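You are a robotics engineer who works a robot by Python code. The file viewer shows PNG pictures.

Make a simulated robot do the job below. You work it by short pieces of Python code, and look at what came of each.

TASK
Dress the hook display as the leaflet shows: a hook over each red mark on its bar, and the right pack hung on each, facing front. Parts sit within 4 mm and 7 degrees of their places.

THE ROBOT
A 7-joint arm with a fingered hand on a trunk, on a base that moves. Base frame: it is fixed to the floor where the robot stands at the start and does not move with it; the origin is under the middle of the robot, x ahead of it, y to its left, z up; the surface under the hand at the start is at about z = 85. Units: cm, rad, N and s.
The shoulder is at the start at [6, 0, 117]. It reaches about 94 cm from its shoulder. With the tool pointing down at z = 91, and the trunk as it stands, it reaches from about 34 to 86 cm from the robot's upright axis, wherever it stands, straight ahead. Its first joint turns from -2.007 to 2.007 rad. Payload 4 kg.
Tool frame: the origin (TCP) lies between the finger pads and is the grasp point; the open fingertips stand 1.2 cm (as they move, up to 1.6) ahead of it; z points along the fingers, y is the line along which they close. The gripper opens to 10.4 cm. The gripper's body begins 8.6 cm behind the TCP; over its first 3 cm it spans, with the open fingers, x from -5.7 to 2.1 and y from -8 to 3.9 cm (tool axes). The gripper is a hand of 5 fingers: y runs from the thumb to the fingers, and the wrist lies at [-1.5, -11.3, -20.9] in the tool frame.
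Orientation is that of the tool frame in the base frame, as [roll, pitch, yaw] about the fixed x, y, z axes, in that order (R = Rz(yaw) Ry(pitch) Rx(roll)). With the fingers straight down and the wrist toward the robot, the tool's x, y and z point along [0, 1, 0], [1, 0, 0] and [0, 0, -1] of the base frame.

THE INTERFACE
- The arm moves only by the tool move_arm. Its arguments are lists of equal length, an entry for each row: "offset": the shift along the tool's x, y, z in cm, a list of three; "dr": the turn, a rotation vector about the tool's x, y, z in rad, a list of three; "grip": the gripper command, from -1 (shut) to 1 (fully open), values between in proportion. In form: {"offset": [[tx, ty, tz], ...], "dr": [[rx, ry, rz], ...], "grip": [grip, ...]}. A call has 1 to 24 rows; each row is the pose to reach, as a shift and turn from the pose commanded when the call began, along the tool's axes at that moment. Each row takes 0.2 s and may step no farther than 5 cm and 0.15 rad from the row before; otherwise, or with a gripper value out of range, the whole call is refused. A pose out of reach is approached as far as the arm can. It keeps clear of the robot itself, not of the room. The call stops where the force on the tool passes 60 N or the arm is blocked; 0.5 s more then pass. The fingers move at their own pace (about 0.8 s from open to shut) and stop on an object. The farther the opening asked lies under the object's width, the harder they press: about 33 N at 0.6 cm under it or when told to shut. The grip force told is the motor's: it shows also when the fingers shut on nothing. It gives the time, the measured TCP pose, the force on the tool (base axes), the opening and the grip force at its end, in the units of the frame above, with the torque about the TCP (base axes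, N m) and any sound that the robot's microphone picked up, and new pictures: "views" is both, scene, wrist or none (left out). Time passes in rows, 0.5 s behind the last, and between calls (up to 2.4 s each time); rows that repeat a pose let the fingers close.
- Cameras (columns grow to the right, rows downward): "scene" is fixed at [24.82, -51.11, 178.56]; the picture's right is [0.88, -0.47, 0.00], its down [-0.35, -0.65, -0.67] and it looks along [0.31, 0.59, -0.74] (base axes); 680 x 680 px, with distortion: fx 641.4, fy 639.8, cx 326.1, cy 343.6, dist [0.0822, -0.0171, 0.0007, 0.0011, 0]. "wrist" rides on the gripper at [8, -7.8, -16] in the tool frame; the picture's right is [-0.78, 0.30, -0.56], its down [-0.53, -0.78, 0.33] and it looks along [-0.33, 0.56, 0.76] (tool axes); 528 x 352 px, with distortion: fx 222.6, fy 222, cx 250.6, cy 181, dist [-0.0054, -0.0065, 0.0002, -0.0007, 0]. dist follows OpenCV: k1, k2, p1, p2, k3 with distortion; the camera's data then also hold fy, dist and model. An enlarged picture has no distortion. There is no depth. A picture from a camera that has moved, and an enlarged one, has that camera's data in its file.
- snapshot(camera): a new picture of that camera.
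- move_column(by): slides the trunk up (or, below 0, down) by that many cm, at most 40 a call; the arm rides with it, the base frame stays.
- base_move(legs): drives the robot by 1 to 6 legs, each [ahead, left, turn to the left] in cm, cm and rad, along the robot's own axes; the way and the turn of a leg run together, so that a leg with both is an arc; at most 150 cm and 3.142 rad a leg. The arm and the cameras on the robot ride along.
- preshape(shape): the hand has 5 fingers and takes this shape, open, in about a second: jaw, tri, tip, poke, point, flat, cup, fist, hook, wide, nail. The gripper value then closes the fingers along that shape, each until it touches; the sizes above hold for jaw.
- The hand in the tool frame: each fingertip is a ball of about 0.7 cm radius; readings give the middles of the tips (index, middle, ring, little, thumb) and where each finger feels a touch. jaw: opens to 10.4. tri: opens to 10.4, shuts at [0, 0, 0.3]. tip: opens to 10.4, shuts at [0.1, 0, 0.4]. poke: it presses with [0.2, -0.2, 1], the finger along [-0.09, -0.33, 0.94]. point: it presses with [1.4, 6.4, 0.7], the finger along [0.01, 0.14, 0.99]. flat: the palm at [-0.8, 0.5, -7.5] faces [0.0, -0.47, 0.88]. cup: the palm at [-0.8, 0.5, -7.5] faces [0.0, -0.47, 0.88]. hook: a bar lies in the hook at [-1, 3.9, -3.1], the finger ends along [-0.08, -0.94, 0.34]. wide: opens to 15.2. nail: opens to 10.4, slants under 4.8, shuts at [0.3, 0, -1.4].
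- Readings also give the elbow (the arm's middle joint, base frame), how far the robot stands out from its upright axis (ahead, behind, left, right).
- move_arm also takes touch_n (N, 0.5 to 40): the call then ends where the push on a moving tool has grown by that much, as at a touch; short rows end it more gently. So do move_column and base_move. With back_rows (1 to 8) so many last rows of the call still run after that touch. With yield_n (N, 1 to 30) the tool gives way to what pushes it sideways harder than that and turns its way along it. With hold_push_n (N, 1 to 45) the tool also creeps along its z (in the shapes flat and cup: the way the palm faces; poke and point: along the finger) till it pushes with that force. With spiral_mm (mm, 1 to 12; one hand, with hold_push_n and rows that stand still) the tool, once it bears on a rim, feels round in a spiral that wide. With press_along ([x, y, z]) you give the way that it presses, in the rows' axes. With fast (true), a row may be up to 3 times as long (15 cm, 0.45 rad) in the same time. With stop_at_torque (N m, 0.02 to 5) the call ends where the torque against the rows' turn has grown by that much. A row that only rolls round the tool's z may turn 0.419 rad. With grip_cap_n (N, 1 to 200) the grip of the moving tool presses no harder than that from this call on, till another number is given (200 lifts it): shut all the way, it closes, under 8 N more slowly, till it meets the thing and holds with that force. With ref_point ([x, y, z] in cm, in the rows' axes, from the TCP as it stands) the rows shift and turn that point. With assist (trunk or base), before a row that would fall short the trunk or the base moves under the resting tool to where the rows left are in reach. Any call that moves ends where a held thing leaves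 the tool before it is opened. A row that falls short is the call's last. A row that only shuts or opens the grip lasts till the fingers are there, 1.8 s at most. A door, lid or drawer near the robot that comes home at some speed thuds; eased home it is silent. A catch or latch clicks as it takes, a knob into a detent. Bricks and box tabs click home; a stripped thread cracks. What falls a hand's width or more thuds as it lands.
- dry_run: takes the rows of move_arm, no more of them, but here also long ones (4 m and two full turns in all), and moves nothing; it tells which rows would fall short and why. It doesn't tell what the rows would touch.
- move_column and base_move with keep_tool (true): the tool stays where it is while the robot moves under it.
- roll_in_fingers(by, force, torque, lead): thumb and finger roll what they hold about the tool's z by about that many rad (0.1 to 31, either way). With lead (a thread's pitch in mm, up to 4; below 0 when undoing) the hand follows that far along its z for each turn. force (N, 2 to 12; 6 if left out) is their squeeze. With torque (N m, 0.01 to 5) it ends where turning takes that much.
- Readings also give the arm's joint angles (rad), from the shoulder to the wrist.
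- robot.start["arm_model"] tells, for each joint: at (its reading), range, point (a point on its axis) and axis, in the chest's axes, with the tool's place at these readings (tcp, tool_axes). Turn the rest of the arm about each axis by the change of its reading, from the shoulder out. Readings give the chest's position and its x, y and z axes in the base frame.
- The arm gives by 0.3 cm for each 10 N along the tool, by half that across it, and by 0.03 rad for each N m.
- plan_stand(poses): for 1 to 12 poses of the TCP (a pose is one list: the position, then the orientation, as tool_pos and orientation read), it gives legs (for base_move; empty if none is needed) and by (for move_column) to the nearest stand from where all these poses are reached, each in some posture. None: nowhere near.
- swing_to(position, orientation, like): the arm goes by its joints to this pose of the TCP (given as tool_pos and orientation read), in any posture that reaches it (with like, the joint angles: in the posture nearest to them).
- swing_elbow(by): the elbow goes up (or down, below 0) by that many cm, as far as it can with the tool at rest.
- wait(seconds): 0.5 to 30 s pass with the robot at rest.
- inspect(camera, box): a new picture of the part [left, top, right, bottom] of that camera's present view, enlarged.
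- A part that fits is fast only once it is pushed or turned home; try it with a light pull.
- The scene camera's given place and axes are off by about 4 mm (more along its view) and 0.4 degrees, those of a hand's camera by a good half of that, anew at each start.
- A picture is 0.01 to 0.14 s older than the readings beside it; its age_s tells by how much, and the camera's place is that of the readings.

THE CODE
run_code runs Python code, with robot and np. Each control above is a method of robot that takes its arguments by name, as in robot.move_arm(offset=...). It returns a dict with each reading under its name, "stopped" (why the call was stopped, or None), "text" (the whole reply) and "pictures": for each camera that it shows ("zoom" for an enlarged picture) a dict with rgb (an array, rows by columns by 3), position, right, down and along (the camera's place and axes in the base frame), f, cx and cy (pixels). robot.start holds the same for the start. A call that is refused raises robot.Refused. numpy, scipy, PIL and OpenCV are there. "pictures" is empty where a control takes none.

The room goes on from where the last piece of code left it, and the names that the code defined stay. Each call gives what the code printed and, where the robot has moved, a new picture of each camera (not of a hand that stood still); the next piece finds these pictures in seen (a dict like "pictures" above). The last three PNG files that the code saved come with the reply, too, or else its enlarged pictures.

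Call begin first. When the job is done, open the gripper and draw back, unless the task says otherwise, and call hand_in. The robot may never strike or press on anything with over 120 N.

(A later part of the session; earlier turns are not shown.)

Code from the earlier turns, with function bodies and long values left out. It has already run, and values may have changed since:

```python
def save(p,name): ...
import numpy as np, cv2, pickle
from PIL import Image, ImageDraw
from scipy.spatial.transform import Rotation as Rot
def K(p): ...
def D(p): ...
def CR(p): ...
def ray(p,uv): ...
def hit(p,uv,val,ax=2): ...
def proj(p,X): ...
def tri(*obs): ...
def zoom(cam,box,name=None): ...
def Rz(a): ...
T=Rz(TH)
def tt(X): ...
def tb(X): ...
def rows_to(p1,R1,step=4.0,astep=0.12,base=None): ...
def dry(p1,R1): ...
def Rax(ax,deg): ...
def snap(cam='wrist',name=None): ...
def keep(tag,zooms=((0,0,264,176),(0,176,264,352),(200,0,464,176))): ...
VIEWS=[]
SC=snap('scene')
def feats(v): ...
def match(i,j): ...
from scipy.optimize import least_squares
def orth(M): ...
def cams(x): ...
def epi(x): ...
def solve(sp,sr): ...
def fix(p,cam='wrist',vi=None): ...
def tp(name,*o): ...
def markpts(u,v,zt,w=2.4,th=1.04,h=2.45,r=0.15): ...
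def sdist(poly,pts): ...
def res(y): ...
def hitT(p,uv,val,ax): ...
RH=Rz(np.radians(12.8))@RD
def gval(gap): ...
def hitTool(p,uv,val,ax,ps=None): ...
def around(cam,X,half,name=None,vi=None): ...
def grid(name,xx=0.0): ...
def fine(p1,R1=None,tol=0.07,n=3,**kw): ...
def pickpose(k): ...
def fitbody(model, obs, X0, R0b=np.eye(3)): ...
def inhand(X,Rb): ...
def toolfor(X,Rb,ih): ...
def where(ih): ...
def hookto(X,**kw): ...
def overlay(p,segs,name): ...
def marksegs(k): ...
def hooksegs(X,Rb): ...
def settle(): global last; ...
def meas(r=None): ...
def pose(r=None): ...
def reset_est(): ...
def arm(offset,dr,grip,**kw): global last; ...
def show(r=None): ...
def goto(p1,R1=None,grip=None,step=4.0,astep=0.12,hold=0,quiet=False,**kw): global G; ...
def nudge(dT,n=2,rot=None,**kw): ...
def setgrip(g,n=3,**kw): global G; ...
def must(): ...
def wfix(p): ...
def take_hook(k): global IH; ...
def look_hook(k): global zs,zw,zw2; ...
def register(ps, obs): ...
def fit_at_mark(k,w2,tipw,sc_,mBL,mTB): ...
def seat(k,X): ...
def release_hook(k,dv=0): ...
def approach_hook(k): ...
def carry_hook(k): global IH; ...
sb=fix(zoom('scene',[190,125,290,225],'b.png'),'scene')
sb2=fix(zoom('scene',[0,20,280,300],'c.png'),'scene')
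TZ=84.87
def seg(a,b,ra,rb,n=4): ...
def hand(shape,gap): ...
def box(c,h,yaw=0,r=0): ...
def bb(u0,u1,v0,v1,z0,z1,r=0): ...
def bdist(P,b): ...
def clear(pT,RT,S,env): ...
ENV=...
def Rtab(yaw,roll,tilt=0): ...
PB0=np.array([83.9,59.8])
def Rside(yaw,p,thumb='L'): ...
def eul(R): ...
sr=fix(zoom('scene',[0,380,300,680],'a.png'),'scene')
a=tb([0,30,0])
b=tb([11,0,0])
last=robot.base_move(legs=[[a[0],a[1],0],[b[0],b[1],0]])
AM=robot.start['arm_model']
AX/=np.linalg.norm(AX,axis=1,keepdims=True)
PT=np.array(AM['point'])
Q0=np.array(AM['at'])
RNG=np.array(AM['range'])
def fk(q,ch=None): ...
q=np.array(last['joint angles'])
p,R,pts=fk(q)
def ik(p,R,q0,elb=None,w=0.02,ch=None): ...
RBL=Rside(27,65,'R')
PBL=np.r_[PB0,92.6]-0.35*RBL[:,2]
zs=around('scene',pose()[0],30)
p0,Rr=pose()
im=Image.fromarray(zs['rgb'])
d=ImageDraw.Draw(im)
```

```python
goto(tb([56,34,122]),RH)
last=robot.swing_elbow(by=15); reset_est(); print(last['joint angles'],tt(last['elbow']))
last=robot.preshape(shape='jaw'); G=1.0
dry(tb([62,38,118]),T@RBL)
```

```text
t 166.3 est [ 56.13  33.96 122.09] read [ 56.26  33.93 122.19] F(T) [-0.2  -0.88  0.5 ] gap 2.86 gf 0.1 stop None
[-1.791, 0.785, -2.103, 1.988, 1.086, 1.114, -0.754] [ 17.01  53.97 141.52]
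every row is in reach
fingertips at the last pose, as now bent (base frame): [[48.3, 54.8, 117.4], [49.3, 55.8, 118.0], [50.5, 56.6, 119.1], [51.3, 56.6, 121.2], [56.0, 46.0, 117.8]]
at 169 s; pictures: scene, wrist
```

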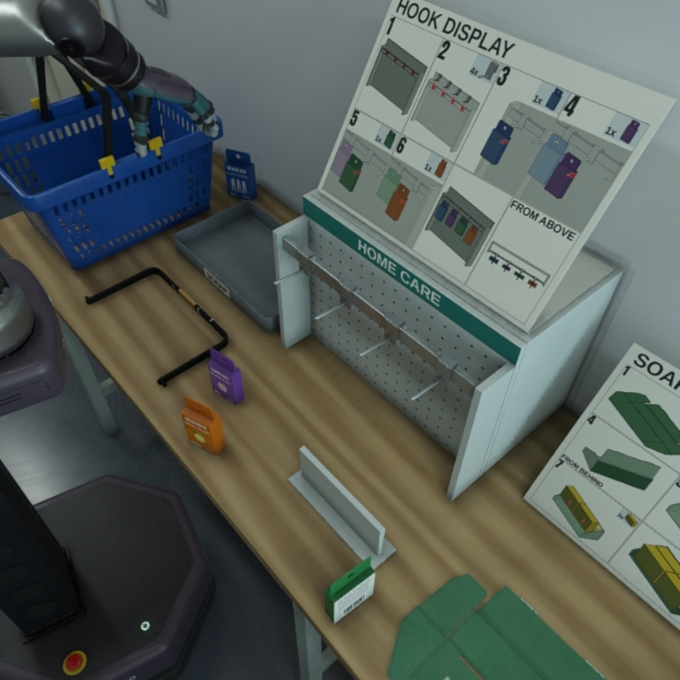

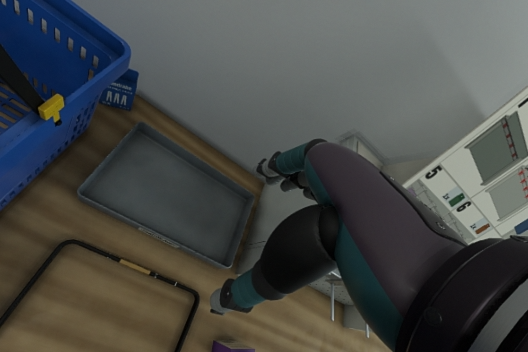

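```python
from scipy.spatial.transform import Slerp
def elb(): print('   q',last['joint angles'],'elbow T',tt(last['elbow']))
p0,Ra=pose();sl=Slerp([0,1],Rot.from_matrix([Ra,T@RBL]))
for f in (0.33,0.66,1.0):
    goto(p0+(tb([64,38,118])-p0)*f,sl(f).as_matrix());elb()
```

```text
t 172.7 est [ 58.72  35.43 120.77] read [ 58.73  35.47 120.71] F(T) [ 0.13 -0.34 -0.5 ] gap 9.64 gf 0.1 stop None
   q [-1.7, 0.548, -1.92, 1.988, 1.283, 1.127, -1.559] elbow T [ 18.83  47.18 146.72]
t 174.5 est [ 61.34  36.62 119.42] read [ 61.38  36.52 119.39] F(T) [-0.14 -0.17 -0.7 ] gap 9.64 gf 0.1 stop None
   q [-1.223, 0.387, -1.388, 1.836, 1.246, 1.311, -2.185] elbow T [ 24.09  40.29 149.14]
t 176.6 est [ 63.98  37.98 117.97] read [ 63.93  37.91 117.86] F(T) [-0.23  0.36 -0.8 ] gap 9.64 gf 0.1 stop None
   q [-0.867, 0.581, -1.086, 1.557, 1.196, 1.689, -2.731] elbow T [ 31.99  40.81 145.95]
at 177 s; pictures: scene, wrist
```

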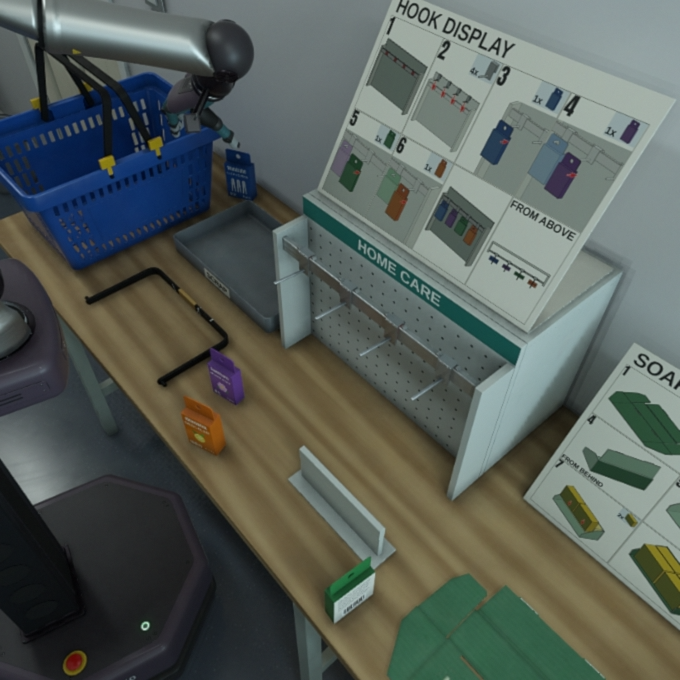

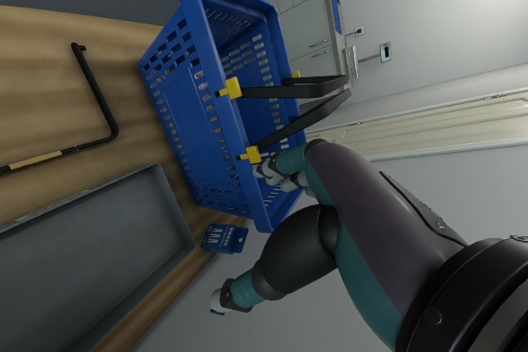

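```python
wA=around('wrist',tb([81,59,96]),55,'a.png'); wA=wfix(zoom('wrist',[180,170,330,270],'a.png'))
goto(tb([78,45,106]),T@RBL);elb()
def waround(X,half,name=None):
    base=wfix(snap('wrist')); c=proj(base,X)[0]
    h,w=352,528; hx=half*w/h
    x0=np.clip(c[0]-hx,0,w-2*hx); y0=np.clip(c[1]-half,0,h-2*half)
    return wfix(zoom('wrist',[x0,y0,x0+2*hx,y0+2*half],name))
wB=waround(tb([83.9,59.8,91]),50,'b.png'); wBf=wfix(snap('wrist'))
```

```text
t 181.7 est [ 78.01  45.03 105.98] read [ 78.05  45.15 105.9 ] F(T) [-0.42  0.4  -0.2 ] gap 9.64 gf 0.0 stop None
   q [-0.668, 1.031, -0.857, 1.091, 1.463, 1.56, -2.608] elbow T [ 43.76  42.08 134.46]
at 183 s; pictures: scene, wrist, a.png, b.png
```

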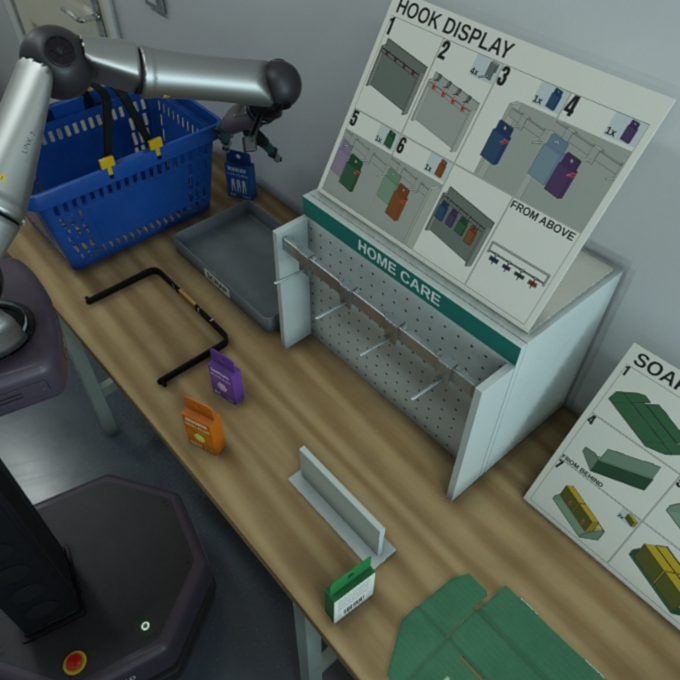

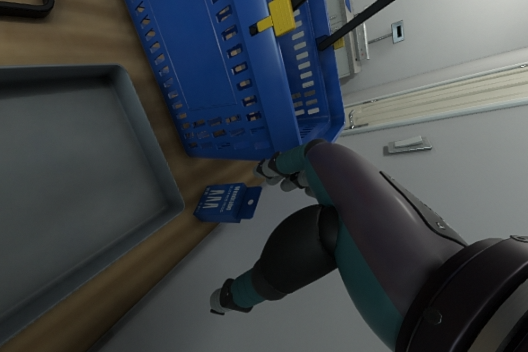

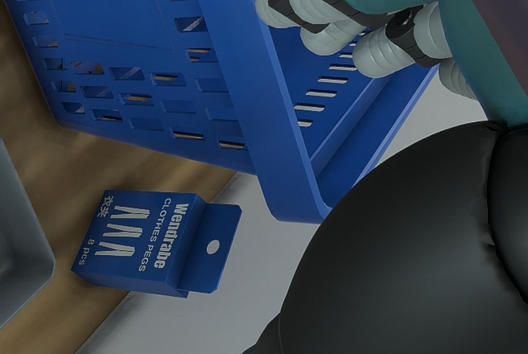

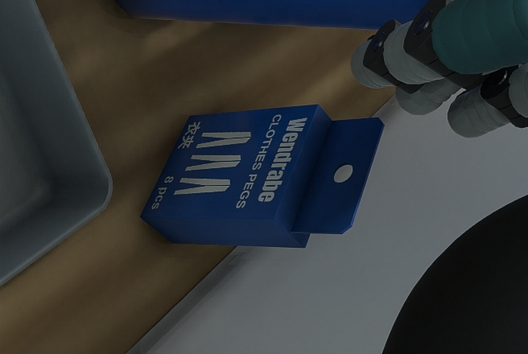

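```python
def packmodel(W,Dp,Hb,Hh,Ht,Wt=None):
    # origin: middle of the hole; u back, v left, z up
    Wt=Wt or W-0.6
    m={}
    for a,su in (('F',-1),('B',1)):
        for b,z in (('B',-Hh),('T',Hb-Hh)):
            for c,sv in (('L',1),('R',-1)): m[a+b+c]=[su*Dp/2,sv*W/2,z]
    m['hole']=[0,0,0];m['tL']=[0,Wt/2,Ht-Hh];m['tR']=[0,-Wt/2,Ht-Hh]
    return m
def fitpack(obs,c0,yaw0,d0=(6.5,2.7,9.2,10.7,12.2),free=()):
    # free: pictures that get their own small shift
    def f(y):
        m=packmodel(*y[4:9]);R=Rz(y[3]);out=[]
        for p,k,uv in obs:
            X=tb(np.r_[y[:2],y[2]+y[7]]+R@m[k])
            for j,fp in enumerate(free):
                if p is fp: X=X+y[9+3*j:12+3*j]
            out.append((proj(p,X)[0]-uv)*np.linalg.norm(X-p['position'])/p['f']/0.05)
        out.append([(y[2]-TZ)/0.08]);out.append(y[9:]/0.15);out.append((y[4:9]-d0)/3)
        return np.concatenate(out)
    s=least_squares(f,np.r_[c0,TZ,np.radians(yaw0),d0,np.zeros(3*len(free))]);y=s.x
    print('centre',y[:3],'yaw',np.degrees(y[3]).round(1),'W,D,Hbody,Hhole,Htab',y[4:9],'shifts',y[9:],'maxres',np.abs(s.fun).max()*0.05)
    return dict(c=y[:2],z=y[2],yaw=np.degrees(y[3]),dim=y[4:9],m=packmodel(*y[4:9]))
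ob=[(wB,k,uv) for k,uv in dict(FBL=(189,116),FBR=(139,216),FTL=(318,104),FTR=(274,220),BBR=(170,241),BTR=(304,248),hole=(342,174),tL=(385,119),tR=(347,234)).items()]
ob+=[(wA,k,uv) for k,uv in dict(FBL=(105,190),FBR=(71,270),FTL=(194,194),FTR=(165,281),BBR=(96,286),BTR=(186,297),hole=(212,247),tL=(243,206),tR=(216,294)).items()]
ob+=[(sb,k,uv) for k,uv in dict(FTL=(232,263),FTR=(402,298),FBL=(261,476),hole=(327,212),BTR=(436,259),BBR=(456,476)).items()]
BLUE=fitpack(ob,PB0,27,free=(wA,sb))
print('basket corner bottom',hitT(wB,(135,17),TZ,2),hitT(wA,(58,125),TZ,2))
tp('rim lower corner',(wA,(276,218)),(wBf,(297,146)))
print('wall',hitT(wB,(130,352),TZ,2),hitT(wB,(236,247),TZ,2))
def boxsegs(b):
    c,h,R,_=b;S=[]
    for ax in range(3):
        for s1 in (-1,1):
            for s2 in (-1,1):
                o=np.zeros(3);o[(ax+1)%3]=s1;o[(ax+2)%3]=s2;e=np.eye(3)[ax]
                S.append(([c+R@((o+e*t)*h) for t in np.linspace(-1,1,12)],'yellow'))
    return S
sg_=[([[78.2,56.3,z] for z in (105,108.5)],'yellow'),([[u,56.3,105] for u in np.linspace(70,78.2,5)],'yellow'),([[78.2,v,105] for v in np.linspace(56.3,70,5)],'yellow'),([[76,58.3,z] for z in np.linspace(85,105,6)],'red')]
overlay(wA,sg_,'a.png');overlay(sb2,sg_,'b.png')
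```

```text
centre [83.68 59.86 84.93] yaw 28.8 W,D,Hbody,Hhole,Htab [ 6.61  2.7   8.91 10.78 12.23] shifts [ 0.1   0.25  0.07  0.21 -0.05  0.  ] maxres 0.21290811401172383
basket corner bottom [74.61 61.08 84.87] [74.32 60.58 84.87]
rim lower corner T [ 73.08  49.35 110.06] err [0.01 0.01]
wall [89.73 52.64 84.87] [89.55 61.94 84.87]
at 183 s; pictures: a.png, b.png
```

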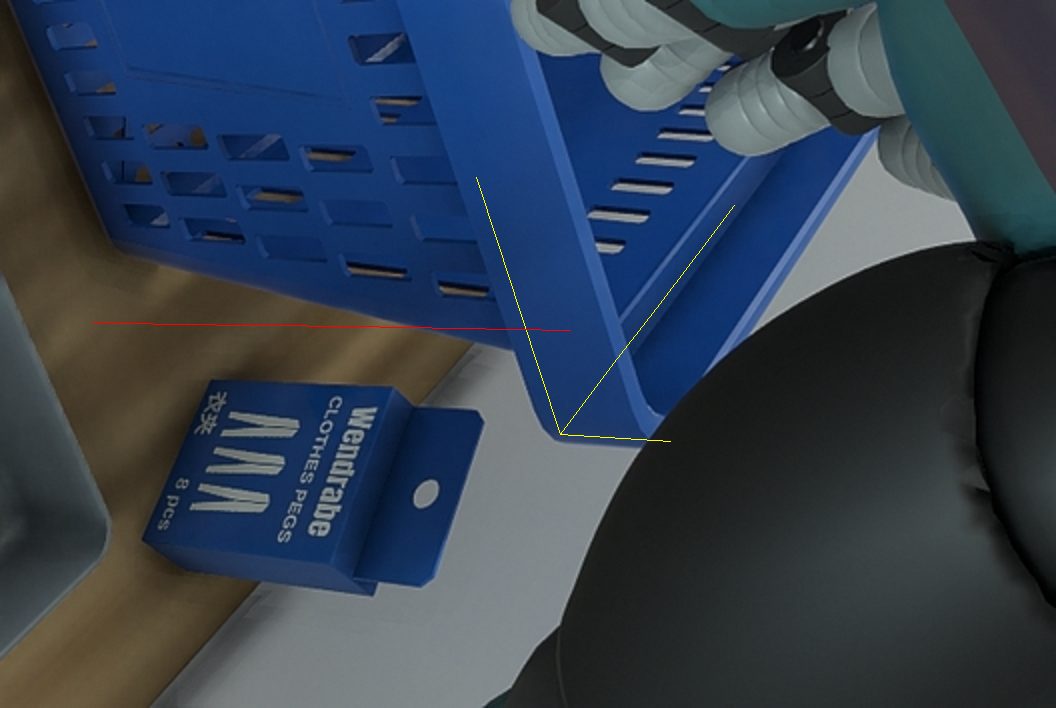

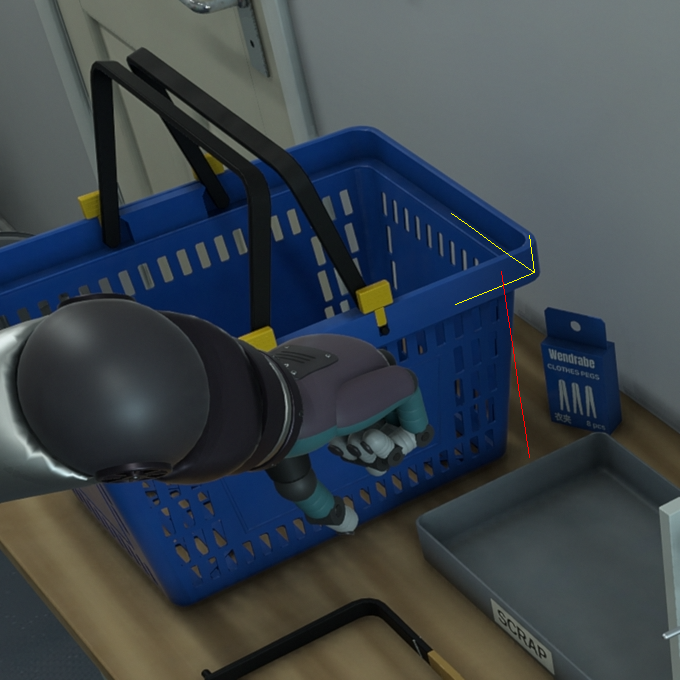

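```python
import heapq
ENV['rim']=bb(36,79.3,56.5,86,104,108.3,1.2);ENV['basket']=bb(39,75.3,59.3,84,85,96,1.5);ENV['basket2']=bb(39,76.6,58.3,84,95,106,1.5)
def packboxes(P):
    W,Dp,Hb,Hh,Ht=P['dim'];return dict(body=box([*P['c'],P['z']+Hb/2],[Dp/2,W/2,Hb/2],P['yaw']),tab=box([*P['c'],P['z']+(Hb+Ht)/2],[.1,W/2-.3,(Ht-Hb)/2],P['yaw']))
def mind(p,R,S,env):
    P=p+S[:,:3]@R.T
    return min((bdist(P,b)-S[:,3]).min() for b in env.values())
def plan(goal,R,S,env,done,res=0.75,lim=14):
    st=(0,0,0);pq=[(0,st)];cost={st:0};par={};cl={}
    while pq:
        c,n=heapq.heappop(pq)
        if c>cost[n]: continue
        if done(goal+res*np.array(n)): break
        for d in [(i,j,k) for i in(-1,0,1) for j in(-1,0,1) for k in(-1,0,1) if 0<abs(i)+abs(j)+abs(k)<3]:
            m=tuple(np.add(n,d))
            if max(map(abs,m))*res>lim: continue
            if m not in cl: cl[m]=mind(goal+res*np.array(m),R,S,env)
            if cl[m]<0.3: continue
            nc=c+np.linalg.norm(d)*(1+6/min(cl[m],2.5)**2)
            if nc<cost.get(m,1e9): cost[m]=nc;par[m]=n;heapq.heappush(pq,(nc,m))
    path=[n]
    while path[-1] in par: path.append(par[path[-1]])
    return [(goal+res*np.array(n),cl.get(n,0)) for n in path]
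envB={k:v for k,v in dict(ENV,**packboxes(BLUE)).items() if k not in('handles','dispbox','table')}
RBL=Rside(BLUE['yaw'],65,'R');PBL=np.r_[BLUE['c'],92.2]-0.35*RBL[:,2]+0.25*RBL[:,0]
print(PBL,clear(PBL,RBL,hand('jaw',8.6),envB))
for p,c in plan(PBL,RBL,hand('jaw',8.6),envB,lambda p:p[1]<50): print(p,round(c,1))
```

```text
[83.36 59.68 92.41] {'wall': 2.7, 'rim': 1.9, 'basket': 2.9, 'tray': 4.7, 'basket2': 0.6, 'body': 1.0, 'tab': 0.9}
[85.61 67.18 96.16] 0.3
[85.61 66.43 96.16] 0.5
[85.61 65.68 95.41] 0.5
[84.86 64.93 95.41] 0.7
[84.86 64.18 95.41] 0.7
[84.86 63.43 95.41] 0.6
[84.86 62.68 95.41] 0.5
[84.86 61.93 95.41] 0.7
[84.86 61.18 95.41] 0.7
[84.86 60.43 94.66] 0.9
[84.86 60.43 93.91] 0.9
[84.86 60.43 93.16] 0.9
[84.11 60.43 92.41] 0.7
[83.36 59.68 92.41] 0.6
at 183 s; pictures: none, as the robot has not moved
```

```python
yw=np.radians(BLUE['yaw']);wd=np.array([np.sin(yw),-np.cos(yw)])
So=hand('tip',2.6);Sc=So[(So[:,0]<-0.5)]
out=[]
for yaw in (20,15,10,5,0,-5):
 for roll in (25,35,45,55):
  for tilt in (0,-5,-10):
   for off in (1.2,1.8):
    R=Rtab(yaw,roll,tilt);p=np.r_[BLUE['c']+off*wd,95.8]-0.3*R[:,2]
    c=clear(p,R,So,envB); ct=clear(p,R,Sc,packboxes(BLUE))
    cp=min(mind(p+t*np.array([0,-0.5,0.87]),R,So,{k:envB[k] for k in('wall','rim')}) for t in (0,1,2,3,4,6))
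    out.append((round(cp,1),yaw,roll,tilt,off,c['wall'],c['rim'],ct['tab'],ct['body'],c['tray']))
for y in (20,15,10,5,0,-5):
    print(sorted([o for o in out if o[1]==y and o[7]>0.5 and o[8]>0.5],reverse=True)[:3])
```

```text
[(np.float64(0.2), 20, 25, -10, 1.2, 0.2, 1.8, 0.6, 3.4, 7.4), (np.float64(-0.1), 20, 25, -10, 1.8, -0.1, 2.3, 0.9, 3.7, 7.2), (np.float64(-0.3), 20, 55, -10, 1.2, -0.3, 5.5, 0.7, 1.9, 5.9)]
[(np.float64(0.6), 15, 35, -10, 1.2, 0.6, 2.7, 0.6, 2.9, 7.4), (np.float64(0.6), 15, 25, -10, 1.2, 0.6, 1.3, 0.7, 3.4, 7.5), (np.float64(0.5), 15, 45, -10, 1.2, 0.5, 4.0, 0.6, 2.3, 6.5)]
[(np.float64(1.0), 10, 55, -10, 1.2, 1.0, 4.8, 0.8, 1.7, 5.5), (np.float64(1.0), 10, 45, -10, 1.2, 1.0, 3.6, 0.7, 2.3, 6.3), (np.float64(1.0), 10, 35, -10, 1.2, 1.0, 2.3, 0.6, 2.8, 7.2)]
[(np.float64(1.5), 5, 55, -10, 1.2, 1.5, 4.5, 0.8, 1.7, 5.3), (np.float64(1.4), 5, 45, -10, 1.2, 1.4, 3.2, 0.7, 2.2, 6.2), (np.float64(1.4), 5, 35, -10, 1.2, 1.4, 1.8, 0.6, 2.8, 7.1)]
[(np.float64(1.9), 0, 55, -10, 1.2, 1.9, 3.9, 0.9, 1.7, 5.1), (np.float64(1.9), 0, 45, -10, 1.2, 1.9, 2.6, 0.7, 2.2, 6.0), (np.float64(1.6), 0, 55, -5, 1.2, 1.6, 4.3, 0.9, 1.7, 5.2)]
[(np.float64(2.2), -5, 55, -10, 1.2, 2.2, 3.1, 0.9, 1.7, 5.0), (np.float64(1.9), -5, 55, -5, 1.2, 1.9, 3.9, 0.9, 1.7, 5.1), (np.float64(1.9), -5, 55, -10, 1.8, 1.9, 3.6, 1.5, 2.0, 5.1)]
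at 183 s; pictures: none, as the robot has not moved
```

```python
RBT=Rtab(5,42,-6);PBT=np.r_[BLUE['c']+1.3*wd,95.75]-0.33*RBT[:,2]
print(clear(PBT,RBT,So,envB))
goto(tb([72,41,112]),T@RBL)
last=robot.preshape(shape='tip'); setgrip(gval(2.6))
p0,Ra=pose();sl=Slerp([0,1],Rot.from_matrix([Ra,T@RBT]))
for f in (0.33,0.66,1.0):
    goto(p0+(tb([76,46,108])-p0)*f,sl(f).as_matrix());elb()
dry(tb(PBT),T@RBT)
```

```text
{'wall': 1.2, 'rim': 3.1, 'basket': 6.1, 'tray': 6.5, 'basket2': 3.8, 'body': 1.1, 'tab': 0.7}
t 185.8 est [ 72.01  40.99 112.03] read [ 72.09  40.94 112.16] F(T) [0.14 0.17 1.3 ] gap 9.64 gf 0.0 stop None
t 189.2 est [ 72.03  40.98 112.05] read [ 72.09  40.95 112.17] F(T) [-0.05  0.21  0.09] gap 2.34 gf 0.0 stop None
[[-0.01, 2.01, 0.35], [-0.9, -0.44, -4.68], [-2.55, -0.65, -5.53], [-3.61, -0.8, -6.19], [-0.01, -2.12, 0.3]] None
t 191.1 est [ 73.29  42.65 110.73] read [ 73.04  42.69 110.82] F(T) [-0.5   0.52 -0.8 ] gap 2.38 gf 0.0 stop None
   q [-0.675, 0.859, -0.876, 1.384, 1.599, 1.555, -2.136] elbow T [ 41.31  40.88 139.69]
t 193.0 est [ 74.65  44.3  109.39] read [ 74.63  44.36 109.46] F(T) [ 0.48  0.3  -0.3 ] gap 2.38 gf 0.0 stop None
   q [-0.716, 0.841, -0.84, 1.538, 1.801, 1.309, -1.611] elbow T [ 40.02  41.5  140.  ]
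t 194.9 est [ 75.99  46.01 108.  ] read [ 75.9   46.04 107.97] F(T) [-1.23  0.48  0.4 ] gap 2.38 gf 0.1 stop None
   q [-0.829, 0.798, -0.822, 1.681, 1.93, 0.962, -1.019] elbow T [ 37.92  43.39 141.42]
every row is in reach
fingertips at the last pose, as now bent (base frame): [[71.3, 76.2, 95.8], [69.7, 71.6, 98.8], [69.9, 69.9, 98.3], [70.1, 68.6, 98.1], [67.4, 75.2, 95.6]]
at 195 s; pictures: scene, wrist
```

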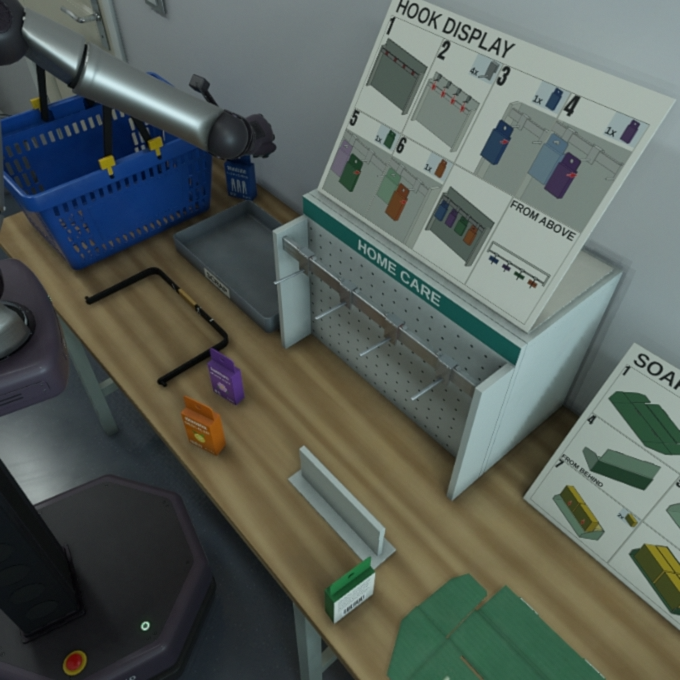

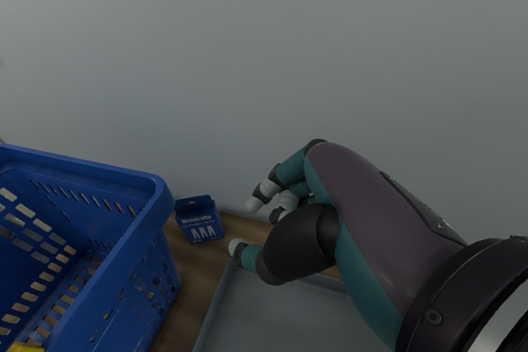

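```python
goto(tb(PBT+[-3,-7,7]),T@RBT,step=3);elb()
goto(tb(PBT+[0,-2,4.2]),T@RBT,step=1.5,touch_n=4);elb()
wC=waround(tb([83.9,59.8,94]),55,'a.png')
def packsegs(P,X=None,Rb=None):
    if X is None: X=np.r_[P['c'],P['z']+P['dim'][3]];Rb=Rz(np.radians(P['yaw']))
    m=P['m'];g=lambda ks:[X+Rb@np.array(m[k]) for k in ks]
    S=[(g(['FBL','FBR','FTR','FTL','FBL']),'cyan'),(g(['FTL','BTL','BTR','FTR']),'cyan'),(g(['BTR','BBR','FBR']),'cyan'),(g(['tL','tR']),'cyan')]
    S.append(([X+Rb@np.array([0,.5*np.cos(a),.5*np.sin(a)]) for a in np.linspace(0,6.3,17)],'yellow'));return S
overlay(wC,packsegs(BLUE),'a.png'); zs=around('scene',tb([83,56,98]),50,'b.png')
```

```text
t 196.2 est [ 81.27  51.51 102.98] read [ 81.13  51.55 102.92] F(T) [ 0.37 -0.18  0.1 ] gap 2.38 gf 0.0 stop None
   q [-0.819, 0.991, -0.74, 1.461, 2.028, 0.862, -0.969] elbow T [ 41.39  45.7  135.65]
t 199.4 est [ 84.3   56.5  100.19] read [ 84.3   56.5  100.14] F(T) [0.17 0.78 0.6 ] gap 2.38 gf 0.1 stop None
   q [-0.819, 1.105, -0.682, 1.279, 2.039, 0.756, -0.895] elbow T [ 42.89  46.56 132.87]
at 199 s; pictures: scene, wrist, a.png, b.png
```

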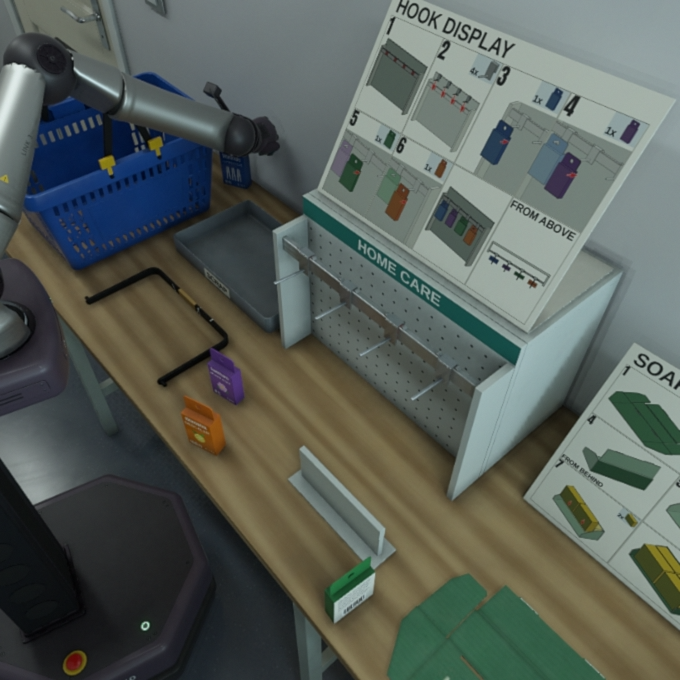

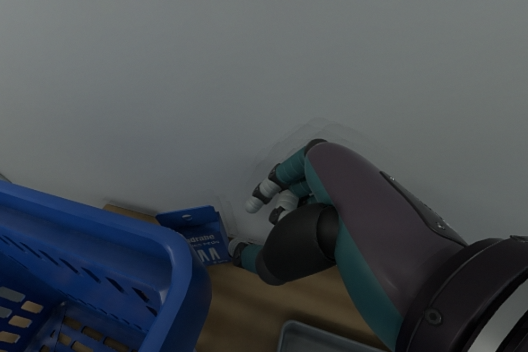

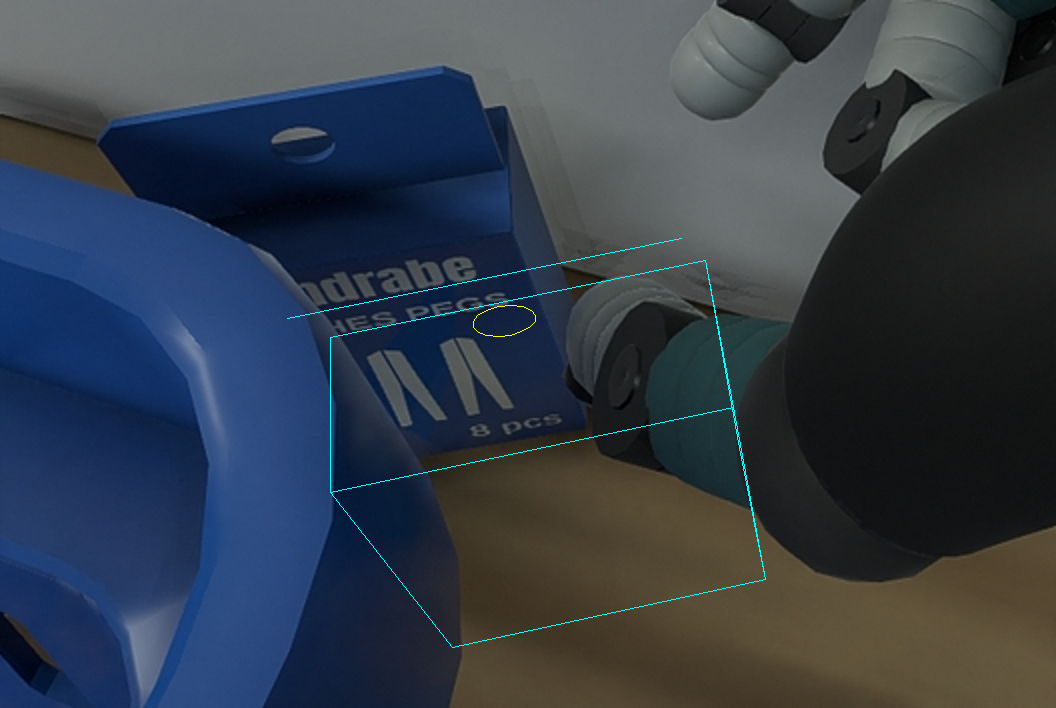

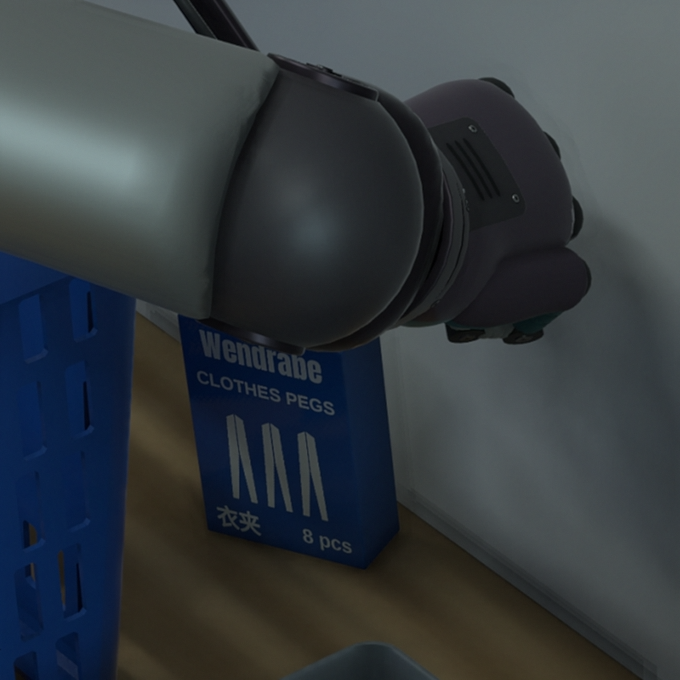

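```python
print(last['text'])
print([hitT(zs,uv,TZ,2) for uv in [(208,529),(365,568),(399,529)]])
ob=[(wC,k,np.array(uv)/2) for k,uv in dict(FBR=(585,428),FTR=(512,232),BTR=(507,107),hole=(302,144),tL=(93,125),tR=(467,68)).items()]
ob+=[(zs,k,uv) for k,uv in dict(FBL=(208,529),FBR=(365,568),BBR=(399,529)).items()]
B2=fitpack(ob,BLUE['c']+[1,4],28,d0=BLUE['dim'],free=(zs,))
now=snap('scene')['rgb'].astype(int);dif=np.abs(now-wf_scene['rgb'].astype(int)) if 'wf_scene' in globals() else np.abs(now-SC['rgb'].astype(int))
Image.fromarray(np.clip(dif*4,0,255).astype(np.uint8)).save('a.png')
```

```text
time_s: 199.4
tool_pos: [69.94, 73.53, 100.14]
orientation: [3.035, -0.735, 1.879]
ft_force: [0.0, 0.8, 0.6]
ft_torque: [-0.02, -0.01, -0.02]
finger_gap: 2.38
grip_force: 0.1
shape: tip
fingertips: [[-0.01, 2.01, 0.35], [-0.9, -0.44, -4.68], [-2.55, -0.65, -5.53], [-3.61, -0.8, -6.19], [-0.01, -2.12, 0.3]]
joint angles: [-0.819, 1.105, -0.682, 1.279, 2.039, 0.756, -0.895]
elbow: [31.7, 54.79, 132.87]
joints allow a turn about the tool's z of: [1.745, -1.571]
trunk travel left (down, up): [-74.8, 24.2]
robot x, y, heading: [4.26, 32.29, 0.005]
stands out: [71.2, 27.6, 43.2, 27.6]
chest position: [4.62, 32.16, 116.85]
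chest axes: [[1.0, 0.0025, -0.0018], [-0.0025, 1.0, -0.0019], [0.0018, 0.0019, 1.0]]
[array([83.25, 67.15, 84.87]), array([86.22, 61.33, 84.87]), array([88.63, 62.53, 84.87])]
centre [85.72 64.7  84.92] yaw 26.3 W,D,Hbody,Hhole,Htab [ 6.69  2.7   9.03 10.82 12.27] shifts [0.12 0.04 0.06] maxres 0.18988038296059004
at 199 s; pictures: a.png
```

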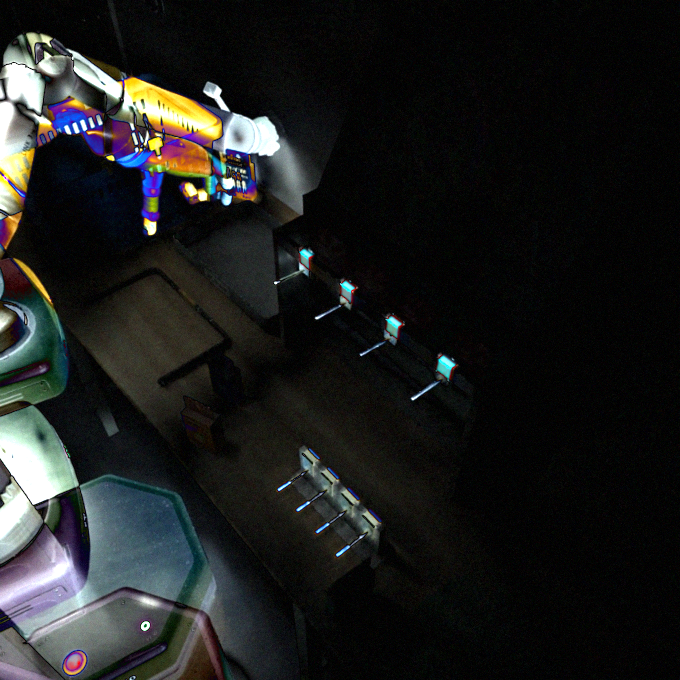

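```python
BLUE=B2
wCf=wfix(snap('wrist'))
def plane(p,a,b):
    o,d1=ray(p,a);_,d2=ray(p,b);n=np.cross(d1,d2);n/=np.linalg.norm(n);return tt(n),tt(n)@tt(o)
def line2(p1,a1,b1,p2,a2,b2,ax,vals):
    n1,c1=plane(p1,a1,b1);n2,c2=plane(p2,a2,b2)
    return [np.linalg.solve(np.array([n1,n2,np.eye(3)[ax]]),[c1,c2,v]) for v in vals]
print('far top edge',line2(wC,(0,79),(85,103),sb2,(385,133),(525,228),1,[58,64,70]))
for z in (106.5,107,107.5,108):
    print(z,[hitT(wC,uv,z,2)[:2] for uv in [(0,79),(85,103),(130,125),(165,195),(165,260),(130,350)]])
    print('   scene',[hitT(sb2,uv,z,2)[:2] for uv in [(385,133),(525,228),(535,243),(500,262),(420,293)]])
    print('   wA',[hitT(wA,uv,z,2)[:2] for uv in [(262,10),(320,195)]])
for z in (104,104.5,105,105.5):
    print(z,'lower: wA',[hitT(wA,uv,z,2)[:2] for uv in [(200,0),(258,180),(278,219)]],'scene',[hitT(sb2,uv,z,2)[:2] for uv in [(538,275),(515,288),(420,327)]])
print('wall',hitT(wC,(5,57),TZ,2),hitT(wC,(285,133),TZ,2),hitT(zs,(420,517),TZ,2),hitT(zs,(640,678),TZ,2))
```

```text
far top edge [array([ 79.05,  58.  , 108.05]), array([ 79.01,  64.  , 108.07]), array([ 78.98,  70.  , 108.09])]
106.5 [array([79.66, 60.53]), array([79.67, 58.8 ]), array([79.53, 57.84]), array([78.66, 56.72]), array([77.83, 56.25]), array([76.68, 56.14])]
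   scene [array([80.42, 85.04]), array([80.5 , 60.87]), array([79.7, 58.1]), array([75.55, 57.41]), array([67.56, 57.59])]
   wA [array([66.5 , 58.45]), array([78.22, 58.64])]
107 [array([79.46, 60.09]), array([79.47, 58.45]), array([79.34, 57.54]), array([78.51, 56.47]), array([77.72, 56.03]), array([76.63, 55.92])]
   scene [array([79.95, 84.07]), array([80.04, 60.06]), array([79.24, 57.31]), array([75.12, 56.62]), array([67.18, 56.8 ])]
   wA [array([66.24, 57.7 ]), array([77.7 , 57.89])]
107.5 [array([79.27, 59.65]), array([79.27, 58.09]), array([79.15, 57.24]), array([78.36, 56.23]), array([77.61, 55.81]), array([76.59, 55.71])]
   scene [array([79.48, 83.09]), array([79.57, 59.26]), array([78.78, 56.53]), array([74.68, 55.84]), array([66.81, 56.01])]
   wA [array([65.98, 56.95]), array([77.18, 57.13])]
108 [array([79.07, 59.22]), array([79.07, 57.74]), array([78.95, 56.94]), array([78.22, 55.98]), array([77.51, 55.59]), array([76.54, 55.49])]
   scene [array([79.01, 82.11]), array([79.1 , 58.45]), array([78.31, 55.74]), array([74.25, 55.05]), array([66.43, 55.23])]
   wA [array([65.72, 56.2 ]), array([76.65, 56.38])]
104 lower: wA [array([64.99, 56.84]), array([76.05, 56.74]), array([79.16, 57.4 ])] scene [array([79.06, 57.23]), array([76.28, 56.75]), array([66.57, 56.79])]
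104.5 lower: wA [array([64.79, 56.2 ]), array([75.63, 56.1 ]), array([78.67, 56.74])] scene [array([78.62, 56.48]), array([75.86, 55.99]), array([66.21, 56.04])]
105 lower: wA [array([64.59, 55.55]), array([75.2 , 55.47]), array([78.18, 56.09])] scene [array([78.18, 55.72]), array([75.43, 55.24]), array([65.85, 55.29])]
105.5 lower: wA [array([64.39, 54.91]), array([74.77, 54.83]), array([77.69, 55.44])] scene [array([77.74, 54.97]), array([75.01, 54.49]), array([65.49, 54.53])]
wall [89.56 80.12 84.87] [89.65 63.07 84.87] [89.68 62.66 84.87] [89.73 49.45 84.87]
at 199 s; pictures: none, as the robot has not moved
```

```python
ENV['rim']=bb(36,79.1,55.6,86,104.8,108.1,1.0);ENV['wall']=bb(89.62,100,-100,200,0,250)
envS={k:ENV[k] for k in('wall','rim','basket','basket2','tray')};pk=packboxes(BLUE)
yw=np.radians(BLUE['yaw']);wd=np.array([np.sin(yw),-np.cos(yw)]);nr=np.array([np.cos(yw),np.sin(yw),0])
So=hand('tip',1.9);Sc=So[(So[:,0]<-0.5)]
out=[]
for yaw in (20,10,0,-10,-20):
 for roll in (20,35,50,60,70):
  for tilt in (0,-8,-16,-24):
   for off in (-1.3,0,1.3,2.2):
    R=Rtab(yaw,roll,tilt);p=np.r_[BLUE['c']+off*wd,96.1]-0.3*R[:,2]
    c=clear(p,R,So,envS); ct=clear(p,R,Sc,pk)
    cp=min(mind(p+np.array([0,0,t]),R,So,envS) for t in (0,2))
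    mis=np.degrees(np.arccos(R[:,1]@nr))
    out.append((round(float(cp),1),round(mis),yaw,roll,tilt,off,c['wall'],c['rim'],ct['tab'],ct['body']))
for lim in (15,25,32,40,50):
    print(lim,sorted([o for o in out if o[1]<=lim and o[8]>0.3 and o[9]>0.3],reverse=True)[:3])
out=[]
for sh in ('jaw','tri','tip'):
 S=hand(sh,8.0)
 for dy in (-12,-6,0,6,12):
  for pch in (45,52,59,66,73,80):
   for rl in (-12,0,12):
    R=Rside(BLUE['yaw']+dy,pch,'R')@Rax([1,0,0],rl);p=np.r_[BLUE['c'],92.6]-0.35*R[:,2]+(0.25*R[:,0] if sh=='jaw' else 0)
    c0=mind(p,R,S,envS);cpk=mind(p,R,S,pk)
    c1=min(mind(p+[0,0,t],R,S,envS) for t in (0,2,4,5.8))
    c2=min(mind(p+[0,-t,5.8],R,S,envS) for t in (3,6,9,12))
    out.append((round(float(min(c0,c1,c2)),1),sh,dy,pch,rl,round(float(c0),1),round(float(c1),1),round(float(c2),1),round(float(cpk),1)))
for sh in ('jaw','tri','tip'):
    for o in sorted([o for o in out if o[-1]>0.1 and o[1]==sh],reverse=True)[:4]: print(o)
```

```text
15 [(-1.8, 12, 20, 20, -8, 1.3, -1.8, -1.2, 1.0, 3.9), (-2.1, 12, 20, 20, -8, 0, -1.3, -2.1, 0.6, 3.4), (-2.2, 13, 20, 35, -8, 1.3, -2.2, 0.8, 0.7, 3.1)]
25 [(-1.1, 24, 10, 70, -8, 1.3, -1.1, 3.1, 1.0, 1.2), (-1.1, 24, 10, 60, -8, 1.3, -1.1, 1.9, 0.9, 1.7), (-1.1, 23, 10, 50, -8, 1.3, -1.1, 0.7, 0.8, 2.2)]
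32 [(-0.6, 32, 10, 70, -16, 1.3, -0.6, 1.9, 1.1, 1.1), (-0.6, 31, 10, 60, -16, 1.3, -0.6, 0.6, 1.0, 1.6), (-0.7, 30, 10, 50, -16, 1.3, -0.7, -0.3, 0.8, 2.1)]
40 [(-0.1, 40, 10, 70, -24, 1.3, -0.1, 0.4, 1.1, 1.0), (-0.1, 36, -10, 70, 0, 1.3, -0.1, 1.4, 1.1, 1.0), (-0.1, 36, -10, 60, 0, 1.3, -0.1, 0.5, 1.0, 1.6)]
50 [(0.2, 46, -20, 70, 0, 2.2, 0.2, 0.5, 2.0, 1.7), (0.0, 44, -10, 70, -8, 2.2, 0.0, 0.6, 2.0, 1.7), (0.0, 42, 0, 70, -16, 1.3, 0.3, 0.0, 1.2, 1.0)]
(0.7, 'jaw', -12, 66, -12, 1.1, 0.7, 0.7, 0.4)
(0.3, 'jaw', 0, 66, 0, 0.8, 0.3, 0.3, 0.7)
(0.2, 'jaw', 6, 45, -12, 0.3, 0.2, 0.2, 0.5)
(0.1, 'jaw', -6, 59, -12, 1.4, 0.1, 0.1, 0.5)
(-0.1, 'tri', -6, 73, 0, -0.1, -0.1, -0.1, 0.4)
(-0.6, 'tri', 12, 73, 12, -0.6, -0.6, -0.6, 0.2)
(-0.9, 'tri', 6, 73, 12, -0.9, -0.9, 0.3, 0.3)
(-1.0, 'tri', -12, 73, 0, -1.0, -1.0, 0.1, 0.4)
at 199 s; pictures: none, as the robot has not moved
```

```python
goto(tb(PBT+[-3,-7,7]),T@RBT,step=2); goto(tb([72,41,110]),T@RBT)
RBL=Rside(BLUE['yaw']-8,60,'R')@Rax([1,0,0],-10)
p0,Ra=pose();goto(tb([70,40,106]),T@RBL);elb()
last=robot.preshape(shape='jaw'); setgrip(gval(8.0),n=4)
def handoverlay(p,S,name):
    p0,Rr=pose();im=Image.fromarray(p['rgb']);d=ImageDraw.Draw(im)
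    for s in S:
        X=p0+Rr@s[:3];c=proj(p,X)[0];r=s[3]*p['f']/((X-p['position'])@p['along']);d.ellipse([c[0]-r,c[1]-r,c[0]+r,c[1]+r],outline='yellow')
    im.save(name)
zs=around('scene',pose()[0]+pose()[1]@[0,-4,-10],85,'a.png');handoverlay(zs,hand('jaw',8.0),'b.png')
zw=wfix(zoom('wrist',[190,100,430,330]));handoverlay(zw,hand('jaw',8.0)[:52],'c.png')
```

```text
t 200.7 est [ 81.29  51.51 102.99] read [ 81.28  51.55 102.96] F(T) [-0.26  0.67  0.3 ] gap 2.38 gf 0.0 stop None
t 202.0 est [ 72.02  41.01 110.01] read [ 72.16  41.07 110.07] F(T) [-0.17 -0.78  0.3 ] gap 2.38 gf 0.0 stop None
t 206.1 est [ 69.99  39.98 106.02] read [ 69.93  39.87 106.11] F(T) [-0.26 -0.25  0.3 ] gap 2.38 gf 0.1 stop None
   q [-0.686, 0.887, -0.908, 1.532, 1.545, 1.646, -2.908] elbow T [ 41.34  41.41 139.06]
t 208.5 est [ 69.98  39.97 106.03] read [ 69.93  39.88 106.13] F(T) [-0.31  0.02  0.2 ] gap 7.95 gf 0.1 stop None
[[0.61, 4.71, 0.36], [-1.07, 4.71, 0.37], [-2.76, 4.84, 0.08], [-4.24, 4.84, -1.5], [-0.02, -4.81, 0.37]] None
at 209 s; pictures: scene, wrist, a.png, b.png, c.png
```

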